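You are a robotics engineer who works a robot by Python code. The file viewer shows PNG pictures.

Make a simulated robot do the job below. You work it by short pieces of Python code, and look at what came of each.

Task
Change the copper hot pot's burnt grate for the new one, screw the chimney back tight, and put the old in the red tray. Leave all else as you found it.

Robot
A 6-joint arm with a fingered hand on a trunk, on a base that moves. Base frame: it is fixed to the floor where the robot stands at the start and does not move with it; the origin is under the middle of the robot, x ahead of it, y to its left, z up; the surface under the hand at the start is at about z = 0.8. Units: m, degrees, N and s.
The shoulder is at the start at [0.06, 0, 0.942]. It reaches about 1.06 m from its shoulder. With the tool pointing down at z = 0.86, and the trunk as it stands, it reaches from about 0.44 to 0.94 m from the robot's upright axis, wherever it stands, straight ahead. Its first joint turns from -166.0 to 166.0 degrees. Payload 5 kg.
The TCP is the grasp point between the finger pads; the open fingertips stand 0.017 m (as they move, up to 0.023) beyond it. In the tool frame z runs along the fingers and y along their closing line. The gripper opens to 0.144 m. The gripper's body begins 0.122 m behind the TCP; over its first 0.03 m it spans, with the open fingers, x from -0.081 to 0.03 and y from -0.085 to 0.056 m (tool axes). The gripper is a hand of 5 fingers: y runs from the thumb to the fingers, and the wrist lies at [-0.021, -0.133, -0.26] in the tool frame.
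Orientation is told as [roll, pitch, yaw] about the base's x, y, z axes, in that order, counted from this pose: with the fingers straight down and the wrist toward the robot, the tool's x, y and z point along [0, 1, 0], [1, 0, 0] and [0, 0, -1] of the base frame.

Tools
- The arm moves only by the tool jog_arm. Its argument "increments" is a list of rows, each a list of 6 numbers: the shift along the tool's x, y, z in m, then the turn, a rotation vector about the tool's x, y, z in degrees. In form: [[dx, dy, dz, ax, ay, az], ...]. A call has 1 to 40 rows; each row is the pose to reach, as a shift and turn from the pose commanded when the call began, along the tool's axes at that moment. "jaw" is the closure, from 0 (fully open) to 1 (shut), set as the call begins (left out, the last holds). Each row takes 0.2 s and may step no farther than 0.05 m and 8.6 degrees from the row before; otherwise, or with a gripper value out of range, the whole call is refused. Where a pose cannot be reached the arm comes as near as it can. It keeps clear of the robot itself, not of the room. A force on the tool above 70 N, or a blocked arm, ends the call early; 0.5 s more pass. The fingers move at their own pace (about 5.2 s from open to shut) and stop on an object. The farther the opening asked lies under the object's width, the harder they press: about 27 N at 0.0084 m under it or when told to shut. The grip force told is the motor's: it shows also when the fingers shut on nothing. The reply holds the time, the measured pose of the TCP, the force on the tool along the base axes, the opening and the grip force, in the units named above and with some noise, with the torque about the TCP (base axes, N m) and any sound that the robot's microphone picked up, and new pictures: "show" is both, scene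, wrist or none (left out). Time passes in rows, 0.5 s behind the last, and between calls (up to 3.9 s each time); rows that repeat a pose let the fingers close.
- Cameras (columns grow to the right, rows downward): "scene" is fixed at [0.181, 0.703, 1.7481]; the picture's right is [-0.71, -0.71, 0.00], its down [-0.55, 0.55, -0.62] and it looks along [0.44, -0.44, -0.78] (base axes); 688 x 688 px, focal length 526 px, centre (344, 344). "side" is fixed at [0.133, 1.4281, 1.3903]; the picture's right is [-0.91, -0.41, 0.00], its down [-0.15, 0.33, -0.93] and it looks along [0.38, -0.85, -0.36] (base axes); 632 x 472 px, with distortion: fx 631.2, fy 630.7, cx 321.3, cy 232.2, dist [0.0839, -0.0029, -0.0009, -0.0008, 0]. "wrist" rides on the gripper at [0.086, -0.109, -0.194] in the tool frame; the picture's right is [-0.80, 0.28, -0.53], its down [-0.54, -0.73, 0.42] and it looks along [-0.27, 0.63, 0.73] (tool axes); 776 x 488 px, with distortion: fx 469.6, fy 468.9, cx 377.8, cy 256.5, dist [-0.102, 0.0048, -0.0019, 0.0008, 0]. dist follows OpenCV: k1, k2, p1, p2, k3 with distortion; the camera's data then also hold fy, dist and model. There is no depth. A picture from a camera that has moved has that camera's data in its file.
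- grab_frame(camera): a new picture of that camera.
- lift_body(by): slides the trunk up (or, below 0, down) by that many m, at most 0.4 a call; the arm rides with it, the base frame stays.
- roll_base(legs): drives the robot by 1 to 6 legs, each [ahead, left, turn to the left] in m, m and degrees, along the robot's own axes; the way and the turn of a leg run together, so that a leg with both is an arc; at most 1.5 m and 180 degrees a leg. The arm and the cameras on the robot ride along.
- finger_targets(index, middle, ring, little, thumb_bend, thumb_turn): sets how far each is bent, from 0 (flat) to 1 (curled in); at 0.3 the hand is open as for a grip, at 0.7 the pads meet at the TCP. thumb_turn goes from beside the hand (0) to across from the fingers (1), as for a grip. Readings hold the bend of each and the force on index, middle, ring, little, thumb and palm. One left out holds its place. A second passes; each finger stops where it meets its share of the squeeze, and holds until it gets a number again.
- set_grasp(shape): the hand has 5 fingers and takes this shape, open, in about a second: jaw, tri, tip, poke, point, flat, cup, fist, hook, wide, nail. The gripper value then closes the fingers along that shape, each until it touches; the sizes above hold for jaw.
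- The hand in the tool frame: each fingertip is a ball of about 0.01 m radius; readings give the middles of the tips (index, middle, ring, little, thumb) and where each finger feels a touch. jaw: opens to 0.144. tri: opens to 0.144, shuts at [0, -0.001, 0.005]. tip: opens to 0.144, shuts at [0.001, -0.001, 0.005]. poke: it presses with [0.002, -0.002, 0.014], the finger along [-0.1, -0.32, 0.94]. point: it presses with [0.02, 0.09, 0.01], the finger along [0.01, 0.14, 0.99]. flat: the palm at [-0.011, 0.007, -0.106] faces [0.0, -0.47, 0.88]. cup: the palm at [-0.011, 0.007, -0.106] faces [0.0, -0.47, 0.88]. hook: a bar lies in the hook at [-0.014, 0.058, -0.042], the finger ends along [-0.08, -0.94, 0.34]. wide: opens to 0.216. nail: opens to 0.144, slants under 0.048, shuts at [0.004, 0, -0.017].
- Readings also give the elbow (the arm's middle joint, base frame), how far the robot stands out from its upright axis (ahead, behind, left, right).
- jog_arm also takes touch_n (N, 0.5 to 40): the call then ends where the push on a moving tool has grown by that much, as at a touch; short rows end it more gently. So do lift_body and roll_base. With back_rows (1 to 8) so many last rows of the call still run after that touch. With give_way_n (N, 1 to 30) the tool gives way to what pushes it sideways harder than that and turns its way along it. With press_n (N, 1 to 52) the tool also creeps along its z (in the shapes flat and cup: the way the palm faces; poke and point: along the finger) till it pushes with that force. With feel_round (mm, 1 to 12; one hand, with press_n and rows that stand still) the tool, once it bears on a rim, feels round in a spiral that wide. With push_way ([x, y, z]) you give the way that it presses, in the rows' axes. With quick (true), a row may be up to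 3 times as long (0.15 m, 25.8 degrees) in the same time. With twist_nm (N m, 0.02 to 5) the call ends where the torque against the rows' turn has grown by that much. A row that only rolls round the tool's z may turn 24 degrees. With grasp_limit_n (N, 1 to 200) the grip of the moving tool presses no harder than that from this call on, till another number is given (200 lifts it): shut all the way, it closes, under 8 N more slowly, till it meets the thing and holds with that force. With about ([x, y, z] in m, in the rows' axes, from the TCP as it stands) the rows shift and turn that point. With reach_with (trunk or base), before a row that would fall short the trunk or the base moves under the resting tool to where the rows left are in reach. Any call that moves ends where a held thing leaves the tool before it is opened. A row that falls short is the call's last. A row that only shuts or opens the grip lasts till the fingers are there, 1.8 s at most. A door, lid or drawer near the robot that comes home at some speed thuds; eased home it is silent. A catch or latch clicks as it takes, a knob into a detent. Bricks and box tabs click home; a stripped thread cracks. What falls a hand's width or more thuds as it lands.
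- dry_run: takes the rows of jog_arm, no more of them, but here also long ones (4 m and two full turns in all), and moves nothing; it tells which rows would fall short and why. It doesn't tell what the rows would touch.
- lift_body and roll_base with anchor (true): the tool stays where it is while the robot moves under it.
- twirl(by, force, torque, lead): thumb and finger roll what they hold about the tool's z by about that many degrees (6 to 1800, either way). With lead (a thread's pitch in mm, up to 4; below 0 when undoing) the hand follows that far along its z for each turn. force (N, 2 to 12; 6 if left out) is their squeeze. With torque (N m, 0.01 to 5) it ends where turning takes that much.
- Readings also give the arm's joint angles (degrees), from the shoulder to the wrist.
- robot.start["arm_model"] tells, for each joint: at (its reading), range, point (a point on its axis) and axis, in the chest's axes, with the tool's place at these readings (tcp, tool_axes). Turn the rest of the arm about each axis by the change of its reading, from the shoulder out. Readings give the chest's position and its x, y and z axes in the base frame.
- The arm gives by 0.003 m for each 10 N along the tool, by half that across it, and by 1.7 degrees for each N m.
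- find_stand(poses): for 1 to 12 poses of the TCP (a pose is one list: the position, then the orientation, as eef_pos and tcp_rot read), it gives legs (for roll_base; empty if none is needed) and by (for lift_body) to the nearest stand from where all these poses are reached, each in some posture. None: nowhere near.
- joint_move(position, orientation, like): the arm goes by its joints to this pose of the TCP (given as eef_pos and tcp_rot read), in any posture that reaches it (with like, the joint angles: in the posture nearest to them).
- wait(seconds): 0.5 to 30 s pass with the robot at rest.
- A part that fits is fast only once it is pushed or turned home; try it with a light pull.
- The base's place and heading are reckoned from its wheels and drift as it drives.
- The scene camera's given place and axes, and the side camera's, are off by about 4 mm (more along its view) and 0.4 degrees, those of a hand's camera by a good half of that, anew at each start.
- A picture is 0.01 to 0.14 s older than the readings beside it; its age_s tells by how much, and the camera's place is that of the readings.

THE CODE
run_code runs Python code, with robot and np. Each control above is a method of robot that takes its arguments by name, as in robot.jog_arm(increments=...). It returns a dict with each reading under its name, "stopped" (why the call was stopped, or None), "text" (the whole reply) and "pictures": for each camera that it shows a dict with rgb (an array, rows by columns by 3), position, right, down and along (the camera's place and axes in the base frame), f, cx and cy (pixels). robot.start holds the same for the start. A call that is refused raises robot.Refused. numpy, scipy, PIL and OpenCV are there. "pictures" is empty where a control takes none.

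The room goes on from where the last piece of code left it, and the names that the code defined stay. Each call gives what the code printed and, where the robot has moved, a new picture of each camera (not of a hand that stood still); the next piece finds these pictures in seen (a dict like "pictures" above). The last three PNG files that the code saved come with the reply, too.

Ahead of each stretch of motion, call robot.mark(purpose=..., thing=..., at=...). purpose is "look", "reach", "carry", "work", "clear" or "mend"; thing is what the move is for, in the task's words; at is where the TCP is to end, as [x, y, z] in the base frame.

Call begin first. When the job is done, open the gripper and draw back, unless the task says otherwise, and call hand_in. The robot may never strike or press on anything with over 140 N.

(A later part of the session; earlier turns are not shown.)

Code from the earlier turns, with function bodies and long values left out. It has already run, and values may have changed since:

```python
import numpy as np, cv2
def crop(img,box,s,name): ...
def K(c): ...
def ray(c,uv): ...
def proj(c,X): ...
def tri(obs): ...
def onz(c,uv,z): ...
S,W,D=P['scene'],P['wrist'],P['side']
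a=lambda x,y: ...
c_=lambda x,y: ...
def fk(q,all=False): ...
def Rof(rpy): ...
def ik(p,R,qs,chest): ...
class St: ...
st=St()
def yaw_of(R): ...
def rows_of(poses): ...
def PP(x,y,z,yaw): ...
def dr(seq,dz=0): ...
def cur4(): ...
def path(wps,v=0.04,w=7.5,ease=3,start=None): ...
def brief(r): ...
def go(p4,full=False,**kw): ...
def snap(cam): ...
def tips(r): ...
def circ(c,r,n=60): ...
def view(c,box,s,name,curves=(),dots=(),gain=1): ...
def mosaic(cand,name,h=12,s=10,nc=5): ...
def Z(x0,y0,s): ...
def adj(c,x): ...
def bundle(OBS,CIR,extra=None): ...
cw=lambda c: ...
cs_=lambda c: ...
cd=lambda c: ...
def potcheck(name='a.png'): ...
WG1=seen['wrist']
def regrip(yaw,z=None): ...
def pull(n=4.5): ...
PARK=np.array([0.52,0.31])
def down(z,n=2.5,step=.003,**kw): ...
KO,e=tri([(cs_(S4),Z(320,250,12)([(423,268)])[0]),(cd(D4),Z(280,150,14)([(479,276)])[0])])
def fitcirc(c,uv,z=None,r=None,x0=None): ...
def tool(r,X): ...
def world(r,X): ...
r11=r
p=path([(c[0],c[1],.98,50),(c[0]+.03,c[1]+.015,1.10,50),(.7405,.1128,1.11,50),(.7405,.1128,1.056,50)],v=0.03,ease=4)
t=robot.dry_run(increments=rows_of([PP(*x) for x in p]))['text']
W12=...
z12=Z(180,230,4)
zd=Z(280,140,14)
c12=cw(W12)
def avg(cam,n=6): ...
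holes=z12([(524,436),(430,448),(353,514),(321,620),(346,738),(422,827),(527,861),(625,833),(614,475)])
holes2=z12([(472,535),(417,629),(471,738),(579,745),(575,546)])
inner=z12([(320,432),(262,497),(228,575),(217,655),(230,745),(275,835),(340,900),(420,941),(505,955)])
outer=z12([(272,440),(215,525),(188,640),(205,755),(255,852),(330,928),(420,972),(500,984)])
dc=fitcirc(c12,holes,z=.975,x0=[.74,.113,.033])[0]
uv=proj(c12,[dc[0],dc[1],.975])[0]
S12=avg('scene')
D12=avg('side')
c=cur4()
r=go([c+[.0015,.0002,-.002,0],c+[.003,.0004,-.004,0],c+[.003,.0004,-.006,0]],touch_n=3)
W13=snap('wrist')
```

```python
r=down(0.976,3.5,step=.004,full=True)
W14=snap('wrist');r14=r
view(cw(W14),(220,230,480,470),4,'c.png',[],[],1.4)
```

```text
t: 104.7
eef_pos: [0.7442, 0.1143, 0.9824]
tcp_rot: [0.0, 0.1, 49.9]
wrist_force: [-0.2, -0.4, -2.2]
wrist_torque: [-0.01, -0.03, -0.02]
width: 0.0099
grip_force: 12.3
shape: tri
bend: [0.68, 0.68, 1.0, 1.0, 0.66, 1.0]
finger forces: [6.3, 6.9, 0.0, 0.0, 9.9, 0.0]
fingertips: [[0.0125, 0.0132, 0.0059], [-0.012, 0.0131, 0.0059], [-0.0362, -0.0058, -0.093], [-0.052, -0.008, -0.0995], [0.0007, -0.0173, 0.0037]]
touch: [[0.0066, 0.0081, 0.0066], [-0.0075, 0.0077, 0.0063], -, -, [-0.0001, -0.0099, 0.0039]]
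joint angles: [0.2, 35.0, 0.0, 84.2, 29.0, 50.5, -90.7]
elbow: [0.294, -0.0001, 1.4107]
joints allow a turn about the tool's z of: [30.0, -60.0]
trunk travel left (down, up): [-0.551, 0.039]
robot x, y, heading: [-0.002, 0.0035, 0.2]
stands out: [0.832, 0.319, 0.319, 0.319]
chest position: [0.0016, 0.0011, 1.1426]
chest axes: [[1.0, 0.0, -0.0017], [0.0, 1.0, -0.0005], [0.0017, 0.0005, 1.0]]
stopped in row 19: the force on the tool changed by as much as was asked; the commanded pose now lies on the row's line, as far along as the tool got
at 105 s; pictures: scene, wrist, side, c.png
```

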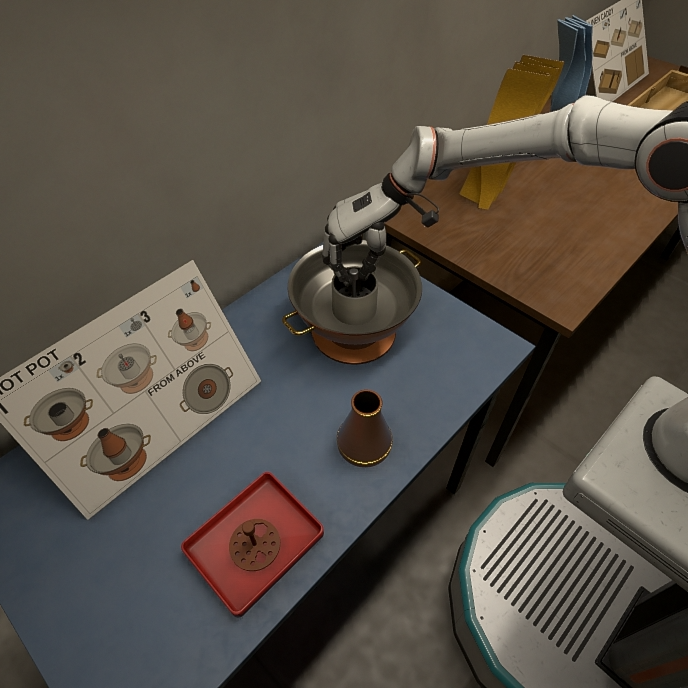

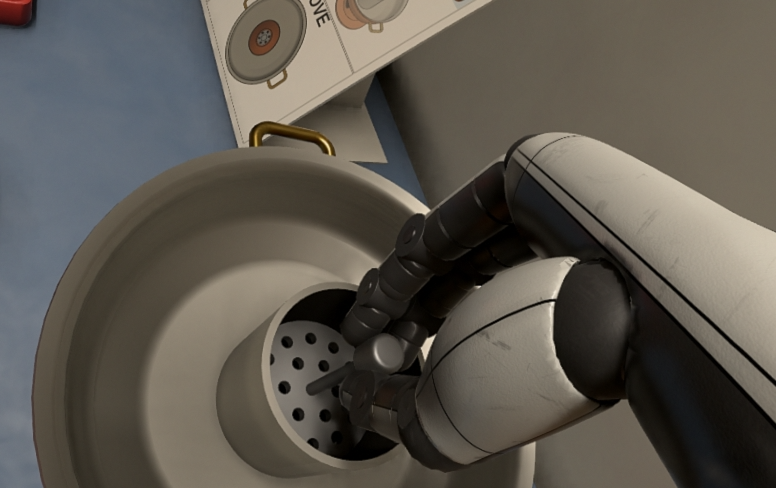

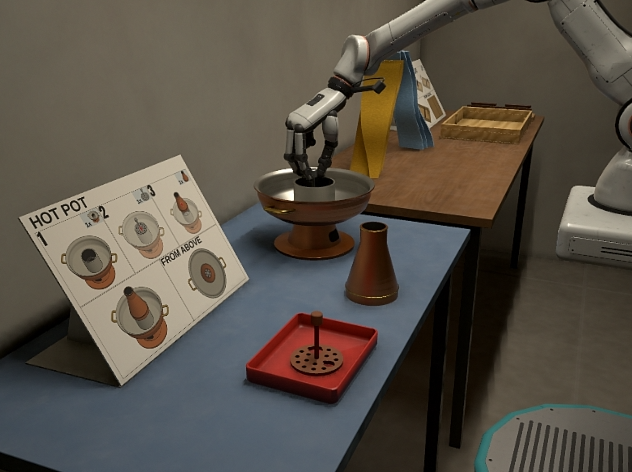

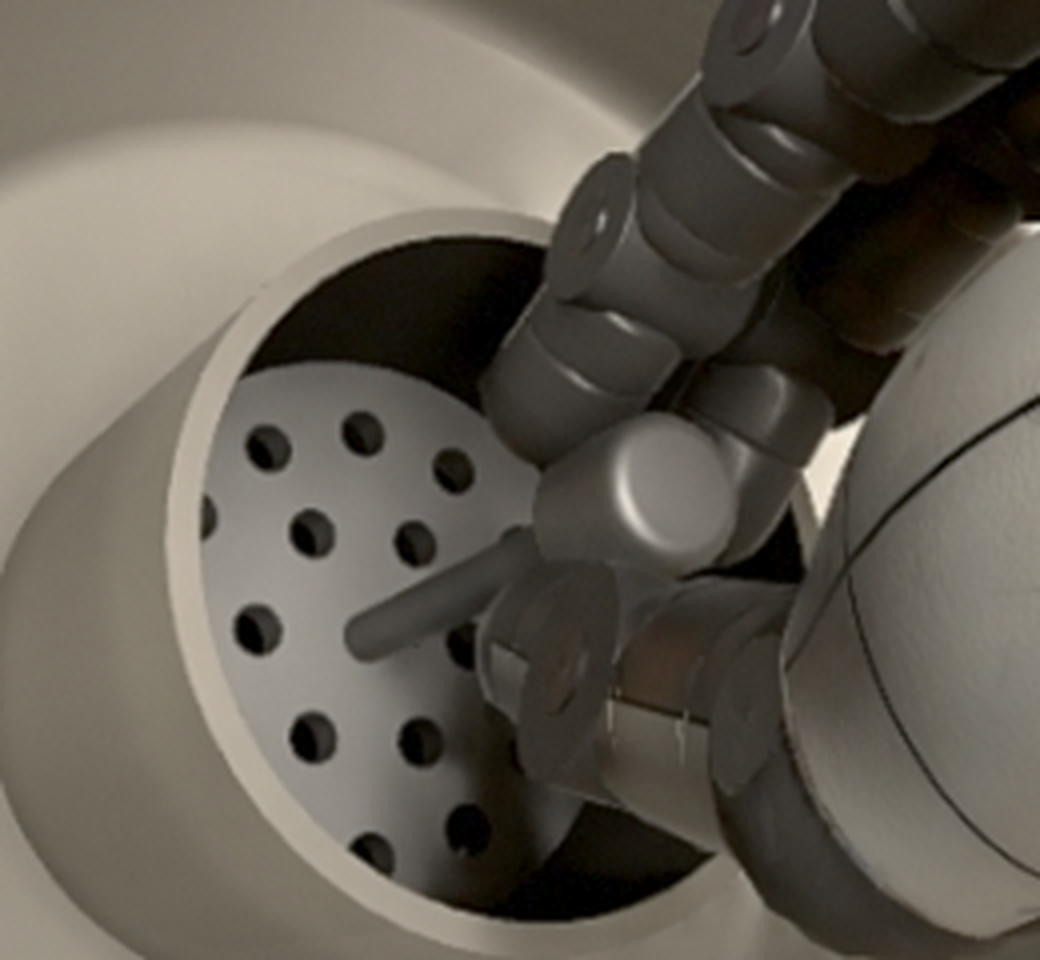

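```python
robot.mark(purpose='clear',thing='new grate',at=[0.742,0.113,1.05])
c=cur4()-[.001,0,.001,0]
r=go([c,c],jaw=0.75)
robot.mark(purpose='reach',thing='chimney',at=[0.52,0.31,0.931])
p=path([(c[0],c[1],1.03,50),(c[0]-.02,c[1]+.02,1.07,52),(*PARK,1.06,60),(*PARK,.985,60)],v=0.035,ease=3)
r=go(p,jaw=0.42)
W15=snap('wrist');r15=r
S15=avg('scene');D15=avg('side')
view(cw(W15),(170,260,450,488),4,'c.png',[circ([*PARK,.9485],.0281),circ([*PARK,.817],.0548)],[tips(r15)],1.4)
view(cs_(S15),(320,250,390,330),12,'a.png',[circ(KO,.01)],[],1.4)
view(cd(D15),(280,150,350,215),14,'b.png',[circ(KO,.01)],[],1.4)
```

```text
t 105.6 | stopped None | eef_pos [0.7433, 0.1143, 0.9819] | tcp_rot [0.0, 0.1, 49.9] | wrist_force [0.3, -0.8, -0.7] | wrist_torque [-0.04, 0.0, 0.03] | width 0.0147 | grip_force 0.0 | finger forces [0.0, 0.0, 0.0, 0.1, 0.0, 0.1] | 
t 109.0 | stopped None | eef_pos [0.5218, 0.3092, 0.9844] | tcp_rot [-0.2, 0.1, 59.8] | wrist_force [0.0, 1.1, -0.1] | wrist_torque [-0.06, 0.02, 0.0] | width 0.0811 | grip_force 0.1 | finger forces [0.1, 0.1, 0.0, 0.0, 0.0, 0.0] |
at 109 s; pictures: scene, wrist, side, c.png, a.png, b.png
```

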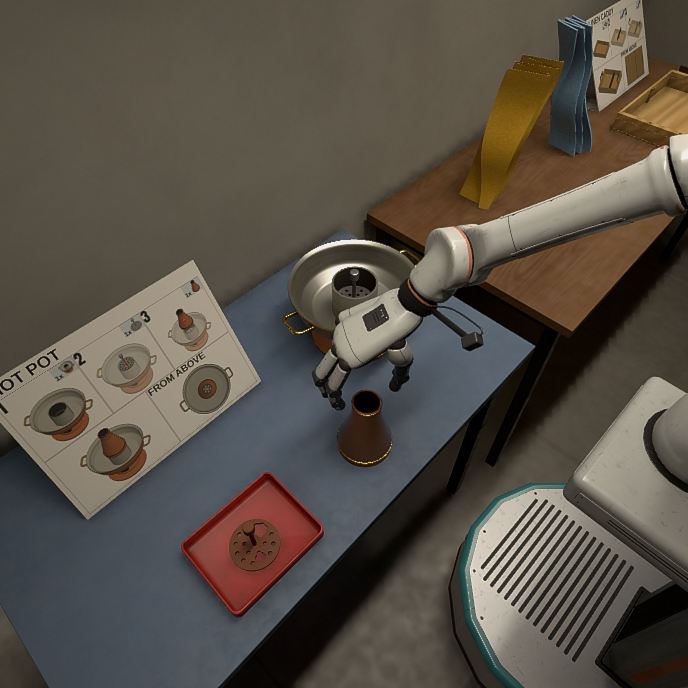

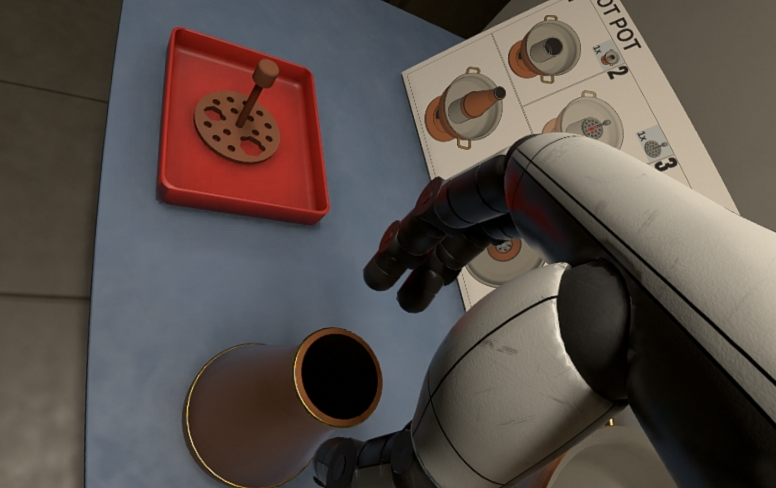

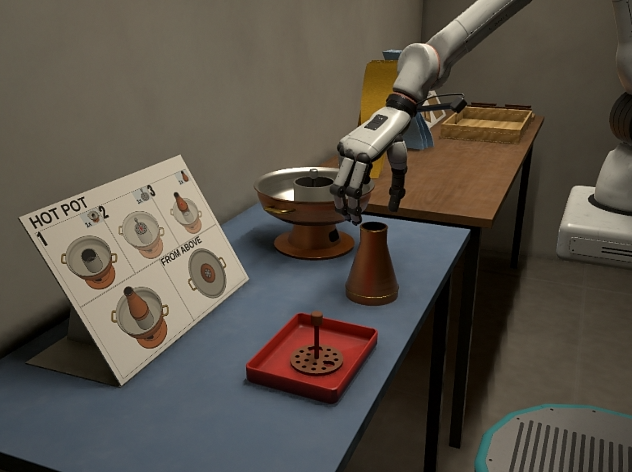

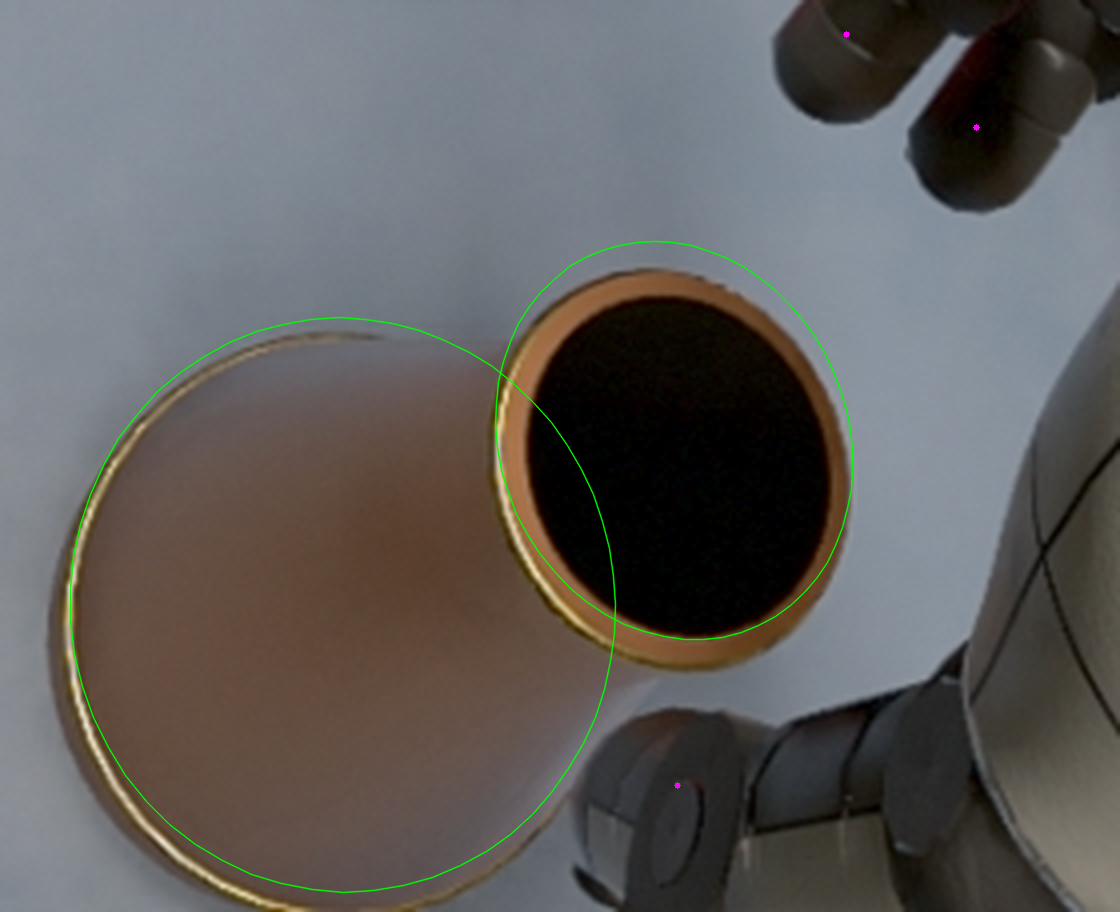

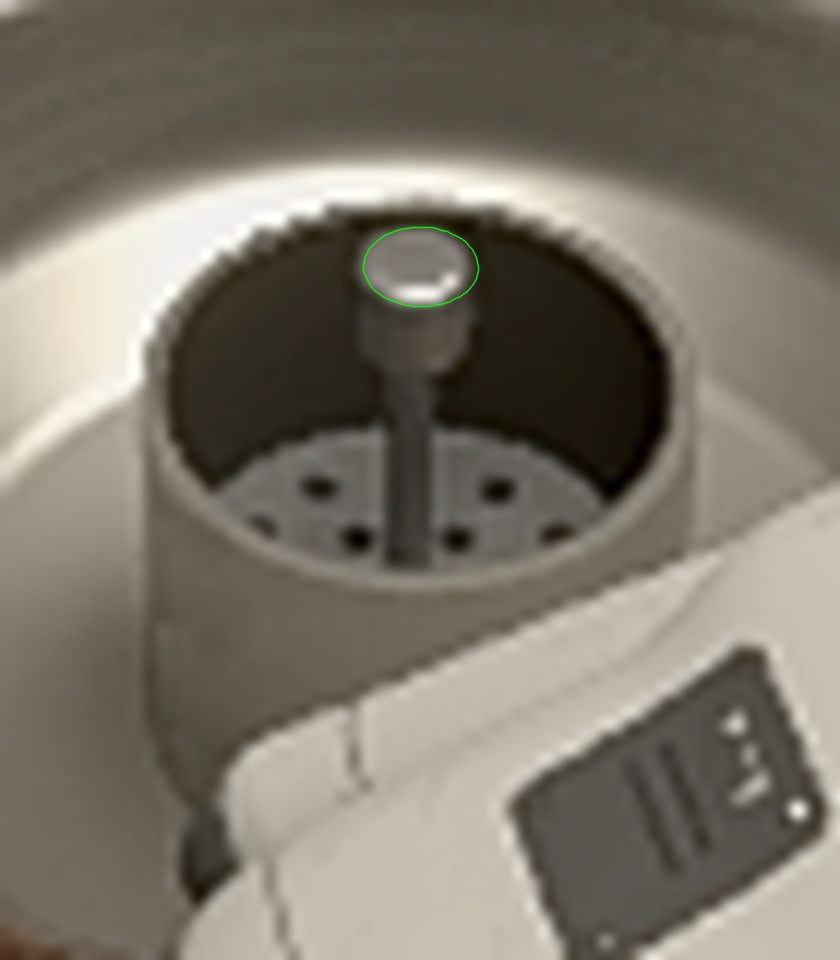

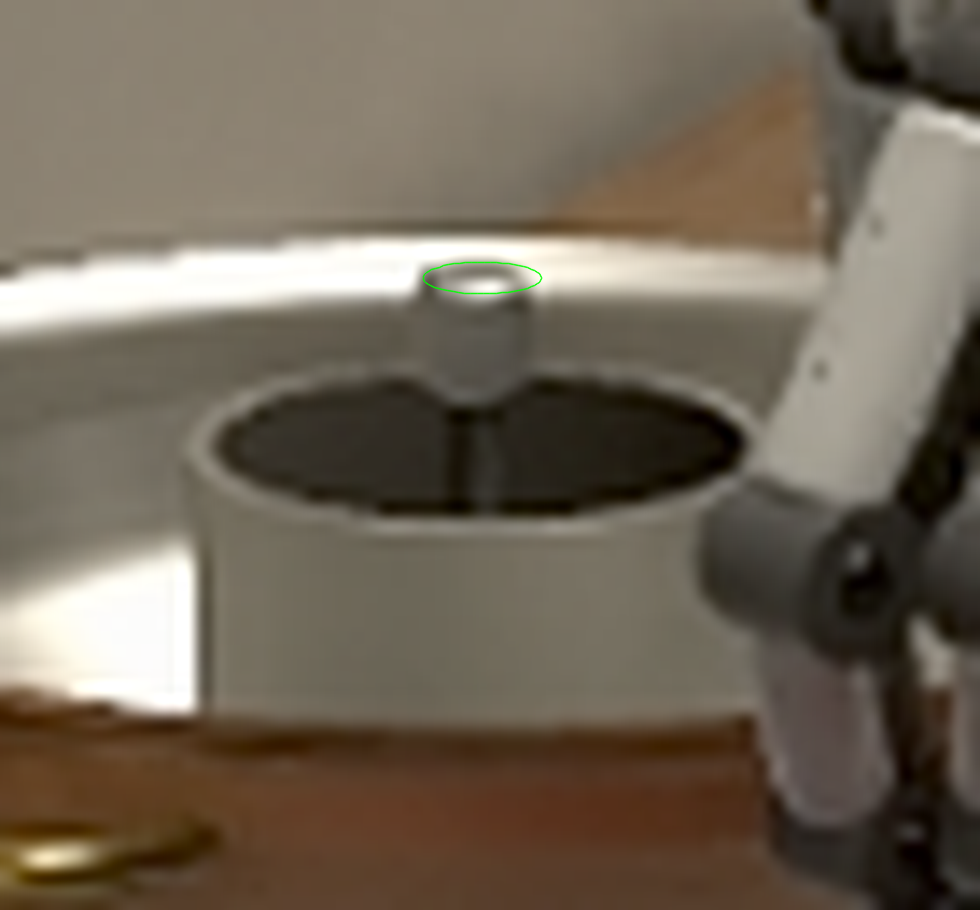

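```python
z15=Z(170,260,4)
lip=z15([(655,267),(560,298),(503,370),(489,455),(515,560),(590,645),(690,672),(780,640),(838,565),(853,480),(825,375),(750,296)])
f_,e=fitcirc(cw(W15),lip,z=.9485,x0=[.52,.31,.028]);print(f_,e)
T=np.r_[f_[:2],.931]+(st.p-r15['eef_pos'])
r=go(path([(T[0],T[1],.96,60),(*T,60)],v=0.015,ease=2),jaw=0.54)
W16=snap('wrist');r16=r
r=go([cur4()]*2,jaw=1.0,grasp_limit_n=200,full=True)
W17=snap('wrist');r17=r
for w_,r_,n in ((W16,r16,'a.png'),(W17,r17,'b.png')):
    view(cw(w_),(180,270,460,488),4,n,[world(r_,circ([0,0,-.0175],.0281)),world(r_,circ([0,0,.114],.0548))],[tips(r_)],1.4)
```

```text
[0.519  0.306  0.0284] 0.00027957685343155516
t 110.6 | stopped None | eef_pos [0.5171, 0.3065, 0.93] | tcp_rot [-0.2, 0.0, 59.8] | wrist_force [0.5, -0.2, 0.6] | wrist_torque [0.04, 0.01, 0.02] | width 0.0652 | grip_force 0.1 | finger forces [0.0, 0.0, 0.0, 0.1, 0.0, 0.0] | 
t: 113.1
eef_pos: [0.5166, 0.3066, 0.9299]
tcp_rot: [-0.2, 0.0, 59.8]
wrist_force: [0.7, 0.2, 0.1]
mean force: [0.15, 0.5, 0.09]
wrist_torque: [0.02, 0.05, -0.02]
width: 0.0436
grip_force: 27.9
shape: tri
bend: [0.58, 0.57, 1.0, 1.0, 0.58, 1.0]
finger forces: [13.8, 10.6, 0.0, 0.1, 24.5, 0.0]
fingertips: [[0.0128, 0.0312, 0.0056], [-0.013, 0.0331, 0.0051], [-0.0349, -0.007, -0.0929], [-0.0521, -0.0082, -0.1001], [-0.0004, -0.0327, 0.0041]]
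touch: [[0.01, 0.0244, 0.0062], [-0.0104, 0.0262, 0.0052], -, -, [-0.0011, -0.0244, 0.0044]]
joint angles: [-23.8, 16.9, 0.0, 120.9, 57.0, 26.8, -98.8]
elbow: [0.1884, 0.0552, 1.4701]
joints allow a turn about the tool's z of: [20.0, -90.0]
trunk travel left (down, up): [-0.551, 0.039]
robot x, y, heading: [-0.002, 0.0035, 0.2]
stands out: [0.61, 0.319, 0.381, 0.319]
chest position: [0.002, 0.0018, 1.1422]
chest axes: [[1.0, 0.0, -0.0009], [0.0, 1.0, -0.0011], [0.0009, 0.0011, 1.0]]
at 113 s; pictures: scene, wrist, side, a.png, b.png
```

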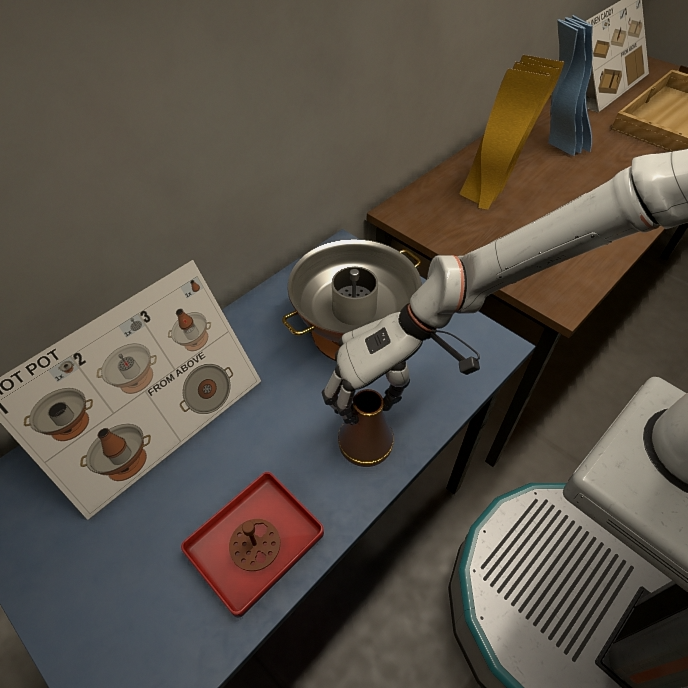

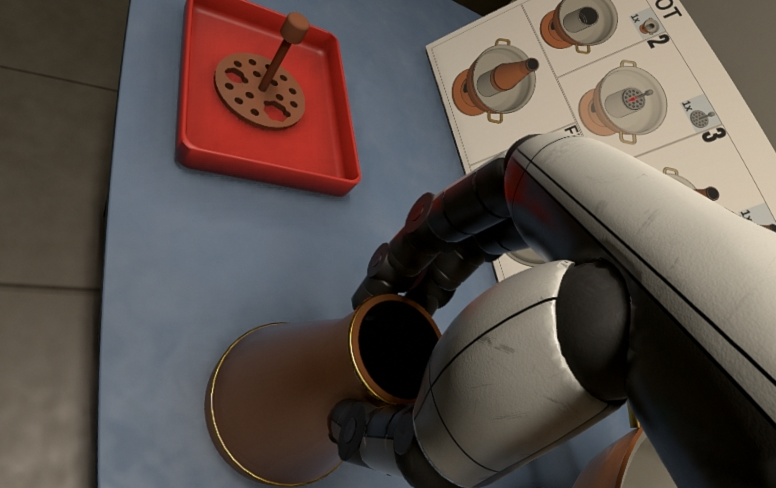

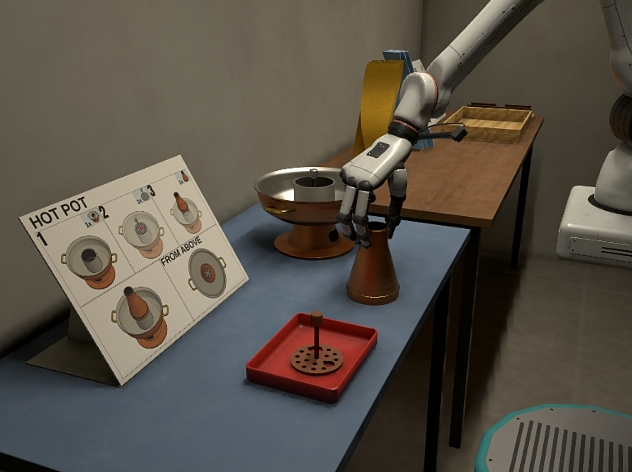

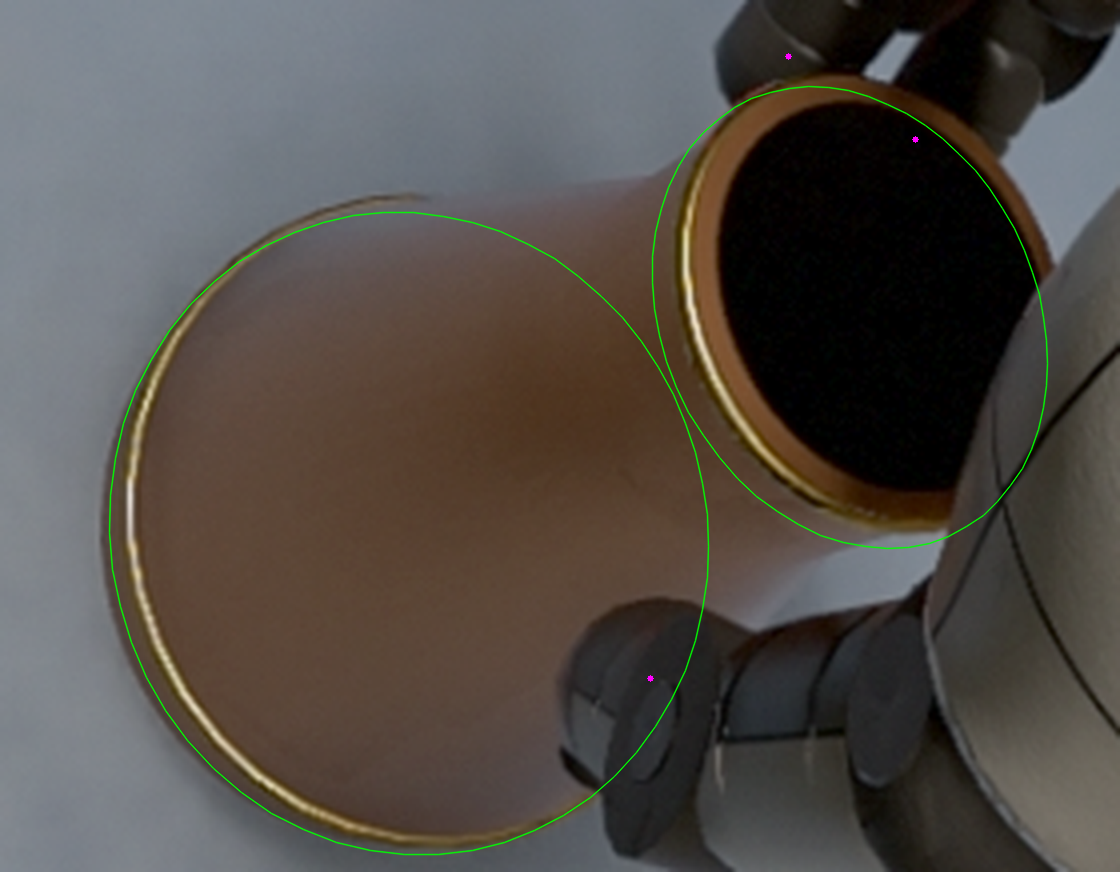

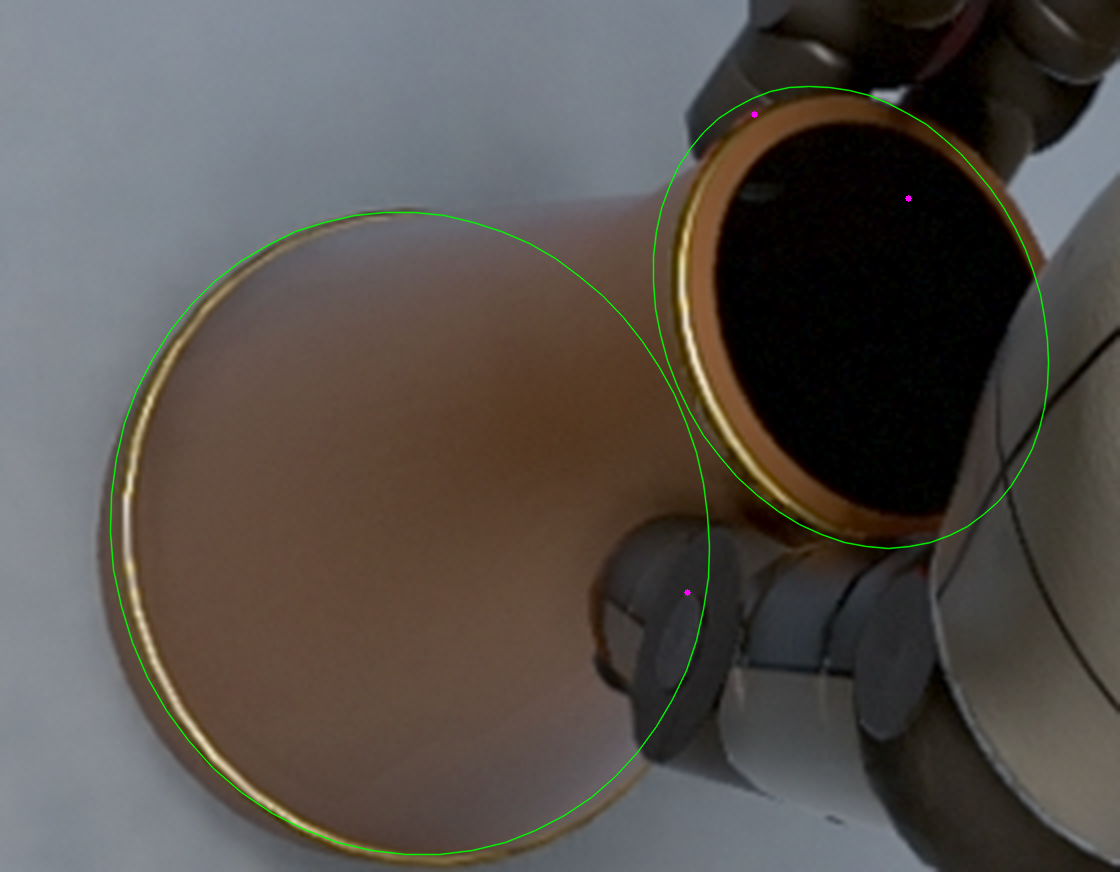

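```python
robot.mark(purpose='carry',thing='chimney',at=[0.741,0.114,1.09])
print(st.p,r17['eef_pos'])
c=cur4();G=np.array([.7400,.1138])
p=path([(c[0],c[1],1.02,60),(c[0],c[1],1.13,62),(.60,.24,1.18,68),(*G,1.18,80),(*G,1.14,88),(*G,1.102,88)],v=0.03,ease=4)
print(np.array(p)[-10:])
t=robot.dry_run(increments=rows_of([PP(*x) for x in p]))['text'];print(len(p),t)
if t.startswith('every'):
    r=go(p,full=True)
    W18=snap('wrist');r18=r;S18=avg('scene');D18=avg('side')
    view(cw(W18),(170,270,450,488),4,'c.png',[],[],1.4)
    view(cs_(S18),(320,205,390,330),9,'a.png',[],[],1.4)
    view(cd(D18),(280,105,350,205),11,'b.png',[],[],1.4)
```

```text
[0.5172 0.3068 0.9316] [0.5166, 0.3066, 0.9299]
[[ 0.6251  0.2169  1.177  70.2157]
 [ 0.6469  0.1976  1.1793 72.0354]
 [ 0.6686  0.1781  1.18   73.8834]
 [ 0.6903  0.1586  1.1795 75.8423]
 [ 0.712   0.1391  1.1773 78.136 ]
 [ 0.733   0.1201  1.1706 81.2725]
 [ 0.74    0.1138  1.1458 86.1012]
 [ 0.74    0.1138  1.1239 87.6125]
 [ 0.74    0.1138  1.1093 87.9612]
 [ 0.74    0.1138  1.102  88.    ]]
22 every row is in reach
fingertips at the last pose, as now bent (base frame): [[0.728, 0.145, 1.095], [0.754, 0.146, 1.096], [0.774, 0.106, 1.194], [0.791, 0.104, 1.201], [0.739, 0.081, 1.097]]
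t: 118.0
eef_pos: [0.7404, 0.1132, 1.1001]
tcp_rot: [0.1, -0.2, 88.0]
wrist_force: [0.1, 1.0, -2.9]
wrist_torque: [0.03, -0.01, -0.01]
width: 0.0436
grip_force: 27.0
shape: tri
bend: [0.58, 0.57, 1.0, 1.0, 0.58, 1.0]
finger forces: [13.6, 10.5, 0.0, 0.1, 24.7, 0.2]
fingertips: [[0.0128, 0.0312, 0.0056], [-0.013, 0.0331, 0.0051], [-0.0349, -0.007, -0.0929], [-0.0521, -0.0082, -0.1001], [-0.0004, -0.0327, 0.0041]]
touch: [[0.01, 0.0249, 0.0063], [-0.0115, 0.0253, 0.0051], -, -, [-0.001, -0.0245, 0.0041]]
joint angles: [1.7, 46.4, 0.0, 48.5, 4.6, 103.9, -125.3]
elbow: [0.3417, -0.0092, 1.3543]
joints allow a turn about the tool's z of: [190.0, -10.0]
trunk travel left (down, up): [-0.551, 0.039]
robot x, y, heading: [-0.002, 0.0035, 0.2]
stands out: [0.83, 0.319, 0.319, 0.319]
chest position: [0.0023, 0.0006, 1.1413]
chest axes: [[1.0, 0.0, -0.0019], [0.0, 1.0, -0.0005], [0.0019, 0.0005, 1.0]]
at 118 s; pictures: scene, wrist, side, c.png, a.png, b.png
```

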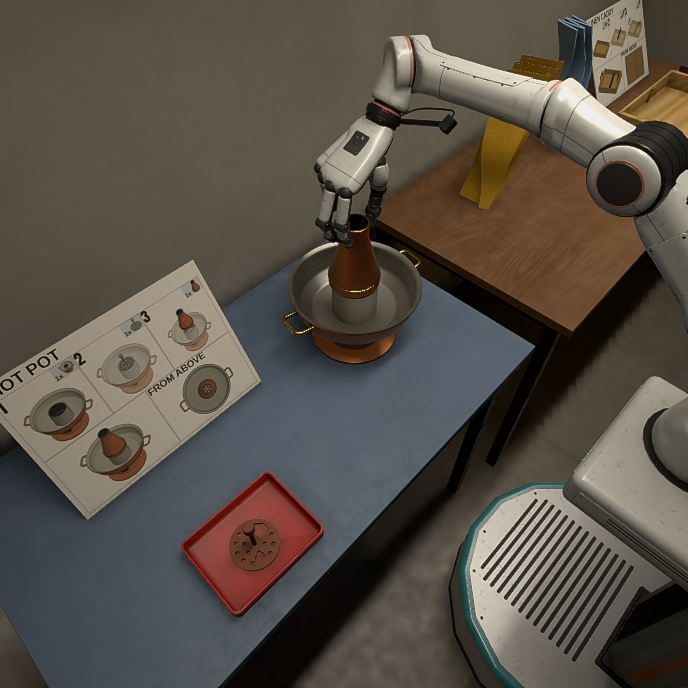

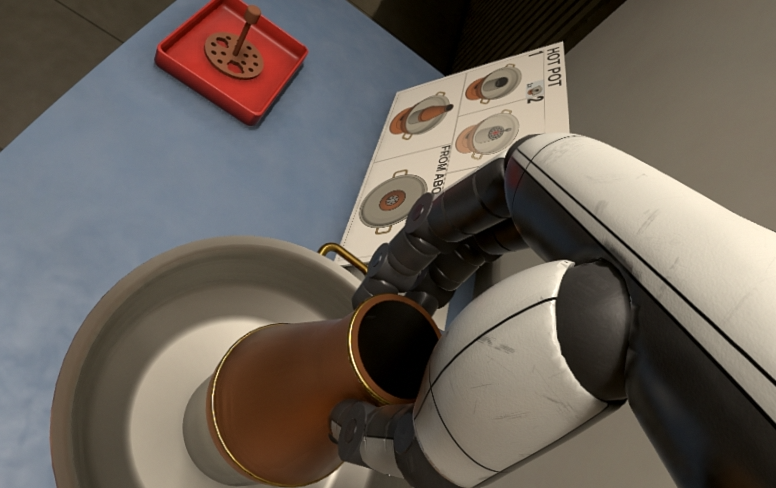

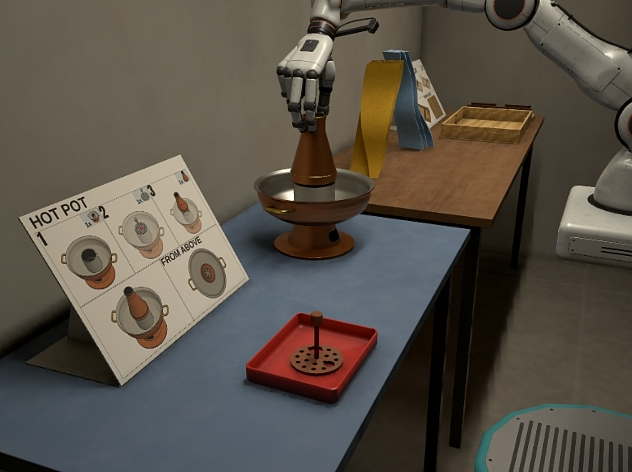

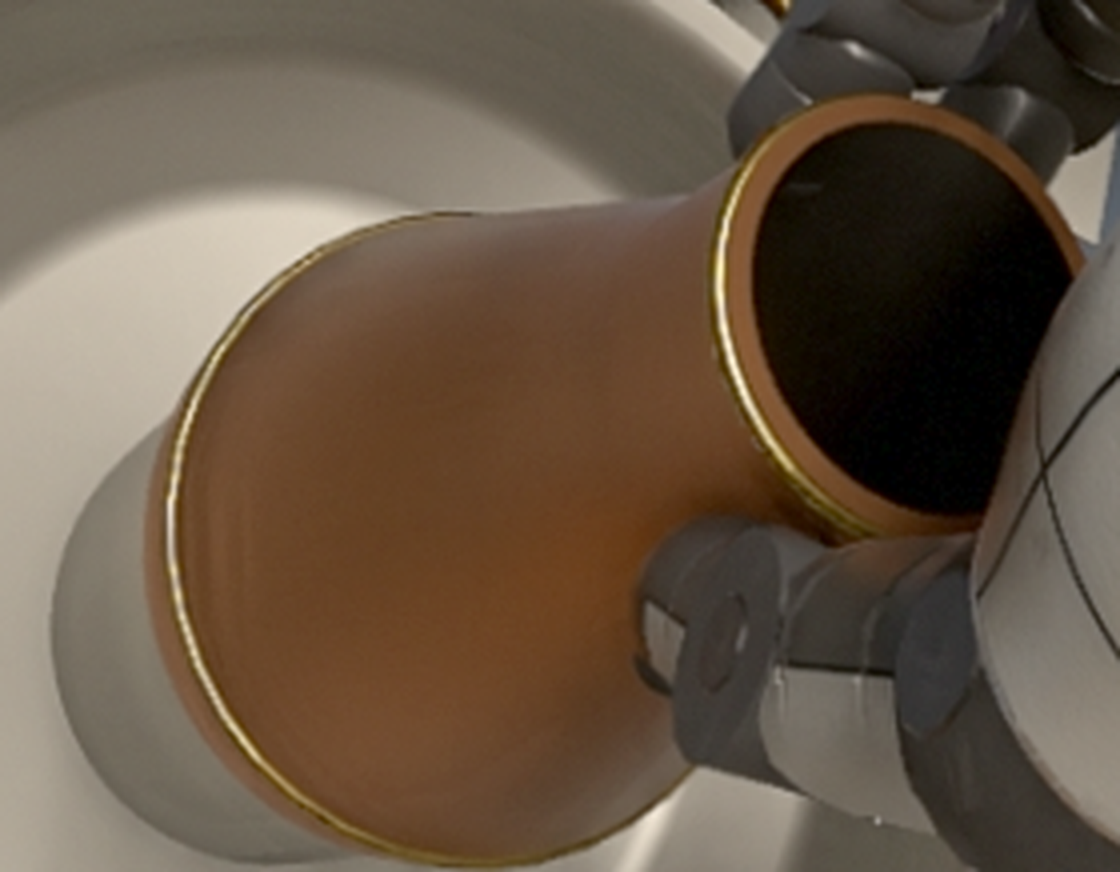

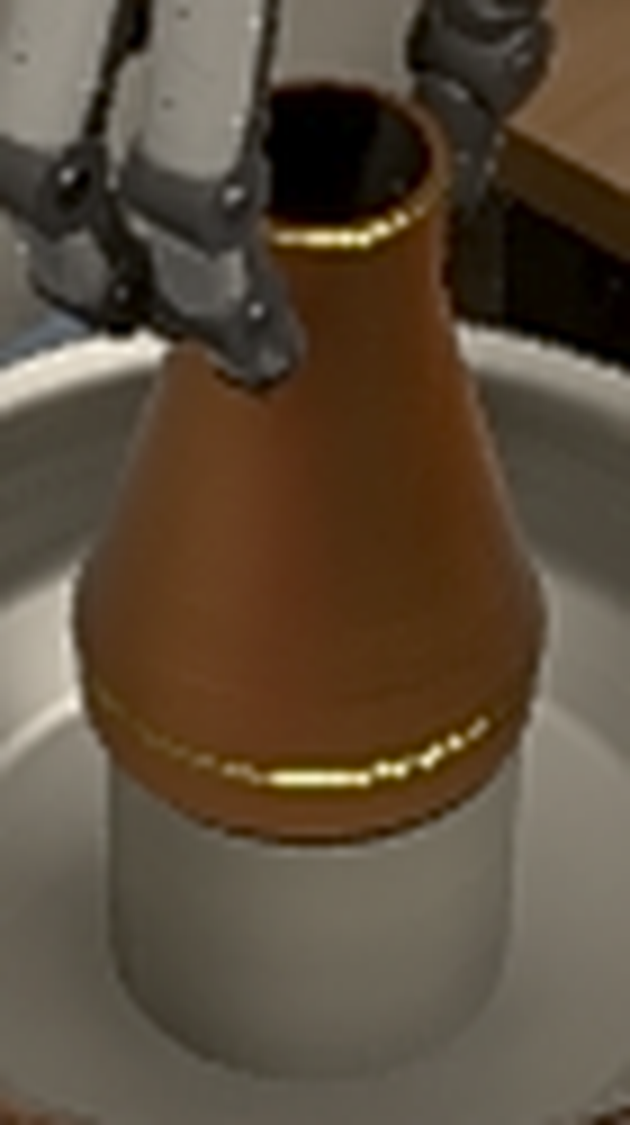

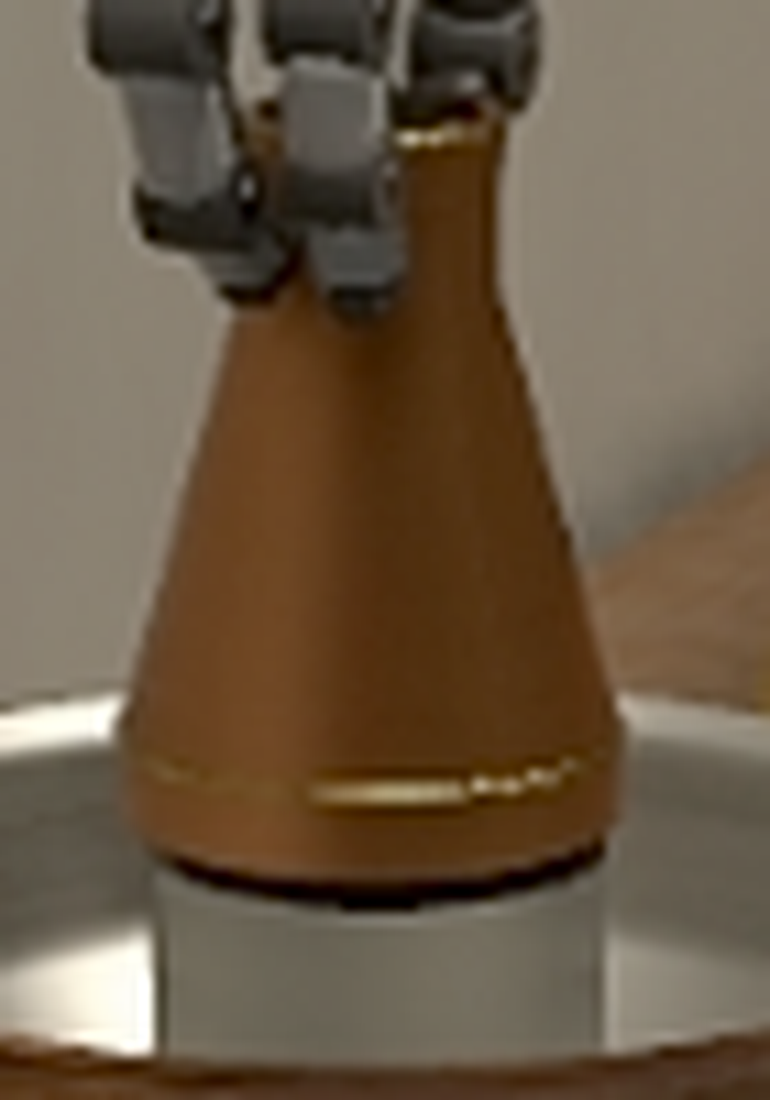

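```python
z18=Z(170,270,4);zg=Z(180,270,4)
ring18=z18([(440,215),(330,250),(245,317),(195,400),(171,510),(185,630),(235,735),(320,815),(420,857),(500,863),(600,843)])
tb18=z18([(130,457),(78,530),(52,625),(72,725),(130,805),(210,853),(280,863)])
lip18=z18([(880,93),(790,118),(728,185),(709,280),(730,400),(790,495),(860,538),(960,115),(1030,175),(1080,255)])
ringg=zg([(400,215),(290,247),(200,315),(145,400),(119,510),(132,630),(185,740),(270,820),(370,860),(440,866)])
tbg=zg([(95,440),(45,510),(20,605),(40,705),(100,790),(180,842),(250,853)])
lipg=zg([(820,95),(735,122),(677,190),(659,285),(680,405),(740,500),(810,545),(915,115),(985,180),(1035,275)])
for nm,c,dz,a_,b_,l_ in (('now',cw(W18),.0175,ring18,tb18,lip18),('ref',cw(WG1),.002,ringg,tbg,lipg)):
    print(nm,'ring',fitcirc(c,a_,z=.9699+dz,x0=[.74,.114,.054]),'tube',fitcirc(c,b_,z=.8774,x0=[.74,.114,.05]),'lip',fitcirc(c,l_,z=1.1014+dz,x0=[.74,.114,.028]))
A=np.array([.7397,.1142])
view(cs_(S18),(320,205,390,330),9,'a.png',[circ([*A,.952+.0175],.0547),circ([*A,1.1014+.0175],.0281),circ([*A,.8774],.0495)],[],1.4)
view(cd(D18),(280,105,350,205),11,'b.png',[circ([*A,.952+.0175],.0547),circ([*A,1.1014+.0175],.0281),circ([*A,.9603],.0495)],[],1.4)
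```

```text
now ring (array([0.7414, 0.1139, 0.0553]), 0.00023986332774530774) tube (array([0.7401, 0.1119, 0.0492]), 0.00020200188847504095) lip (array([0.7398, 0.1123, 0.0283]), 0.0003196973843406623)
ref ring (array([0.7427, 0.1118, 0.0552]), 0.00034181060153429694) tube (array([0.7416, 0.1119, 0.0496]), 0.00027786901956104894) lip (array([0.7421, 0.1112, 0.0288]), 0.0004915405784059553)
at 118 s; pictures: a.png, b.png
```

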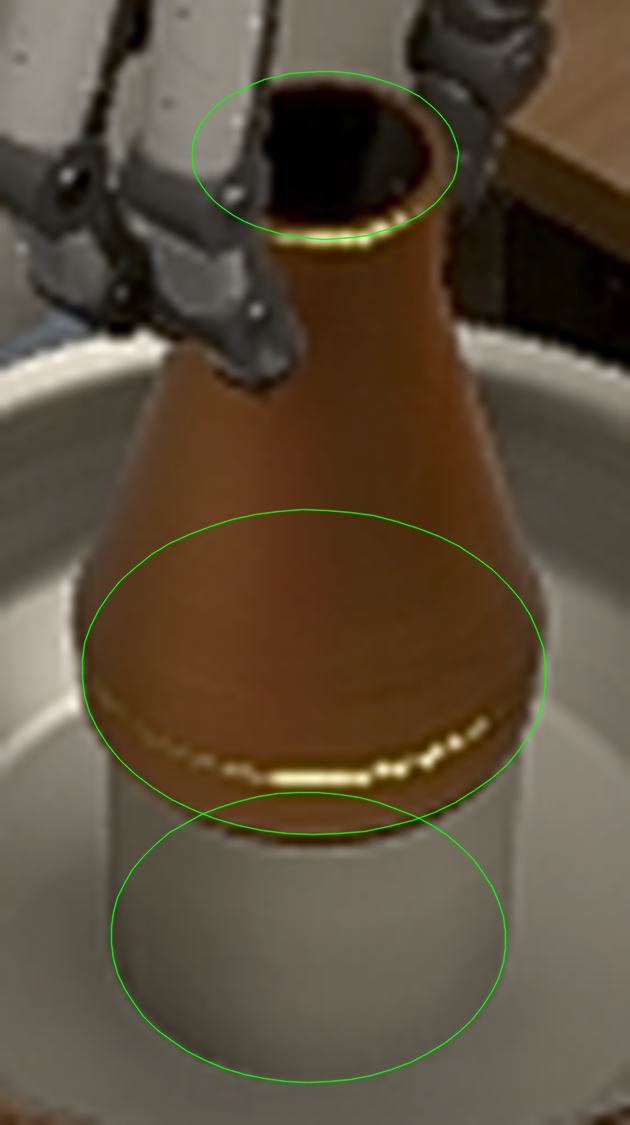

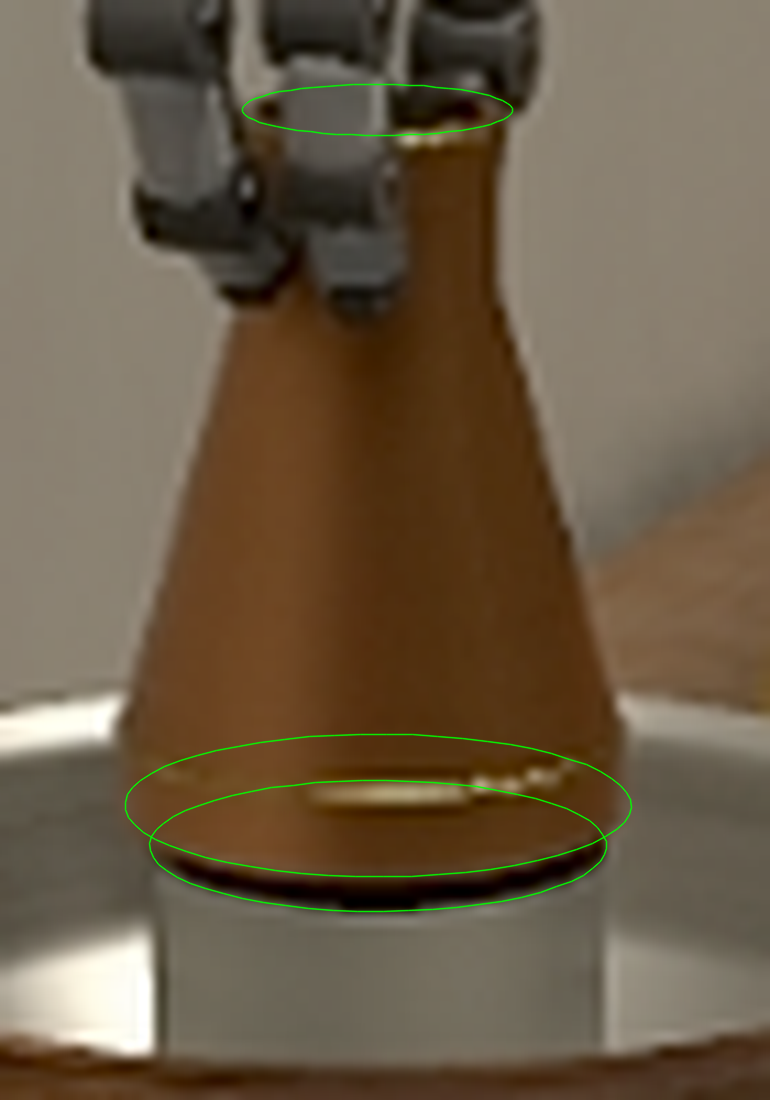

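```python
c=cur4()+[-.0005,-.002,0,0]
r=go([c+[0,0,-.002*i,0] for i in range(1,10)],touch_n=5,full=True)
if r['stopped']: st.p=np.r_[c[:2],r['eef_pos'][2]];st.R=Rof([0,0,88])
W19=snap('wrist');r19=r;S19=avg('scene');D19=avg('side')
def chk(dz):
    view(cs_(avg('scene',3)),(320,205,390,330),9,'a.png',[circ([*A,.952+dz],.0547),circ([*A,1.1014+dz],.0281)],[],1.4)
    view(cd(avg('side',3)),(280,105,350,205),11,'b.png',[circ([*A,.952+dz],.0547),circ([*A,1.1014+dz],.0281)],[],1.4)
chk(.007)
view(cw(W19),(170,270,450,488),4,'c.png',[],[],1.4)
```

```text
t: 119.8
eef_pos: [0.739, 0.1122, 1.0907]
tcp_rot: [0.1, -0.2, 88.0]
wrist_force: [-0.4, 2.9, -2.7]
wrist_torque: [-0.04, -0.01, 0.01]
width: 0.0436
grip_force: 26.4
shape: tri
bend: [0.58, 0.57, 1.0, 1.0, 0.58, 1.0]
finger forces: [14.0, 11.4, 0.0, 0.1, 23.2, 0.0]
fingertips: [[0.0128, 0.0312, 0.0056], [-0.0137, 0.0332, 0.0049], [-0.0349, -0.007, -0.0929], [-0.0521, -0.0082, -0.1001], [-0.0004, -0.0327, 0.0041]]
touch: [[0.0098, 0.0246, 0.0058], [-0.0109, 0.0272, 0.0041], -, -, [-0.0012, -0.0251, 0.0044]]
joint angles: [1.9, 46.4, 0.0, 49.9, 5.3, 102.5, -125.6]
elbow: [0.3417, -0.0092, 1.3543]
joints allow a turn about the tool's z of: [190.0, -10.0]
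trunk travel left (down, up): [-0.551, 0.039]
robot x, y, heading: [-0.002, 0.0035, 0.2]
stands out: [0.83, 0.319, 0.319, 0.319]
chest position: [0.0024, 0.0009, 1.1412]
chest axes: [[1.0, 0.0001, -0.0019], [-0.0002, 1.0, -0.0007], [0.0019, 0.0007, 1.0]]
stopped in row 7: the force on the tool changed by as much as was asked; the commanded pose now lies on the row's line, as far along as the tool got
at 120 s; pictures: scene, wrist, side, a.png, b.png, c.png
```

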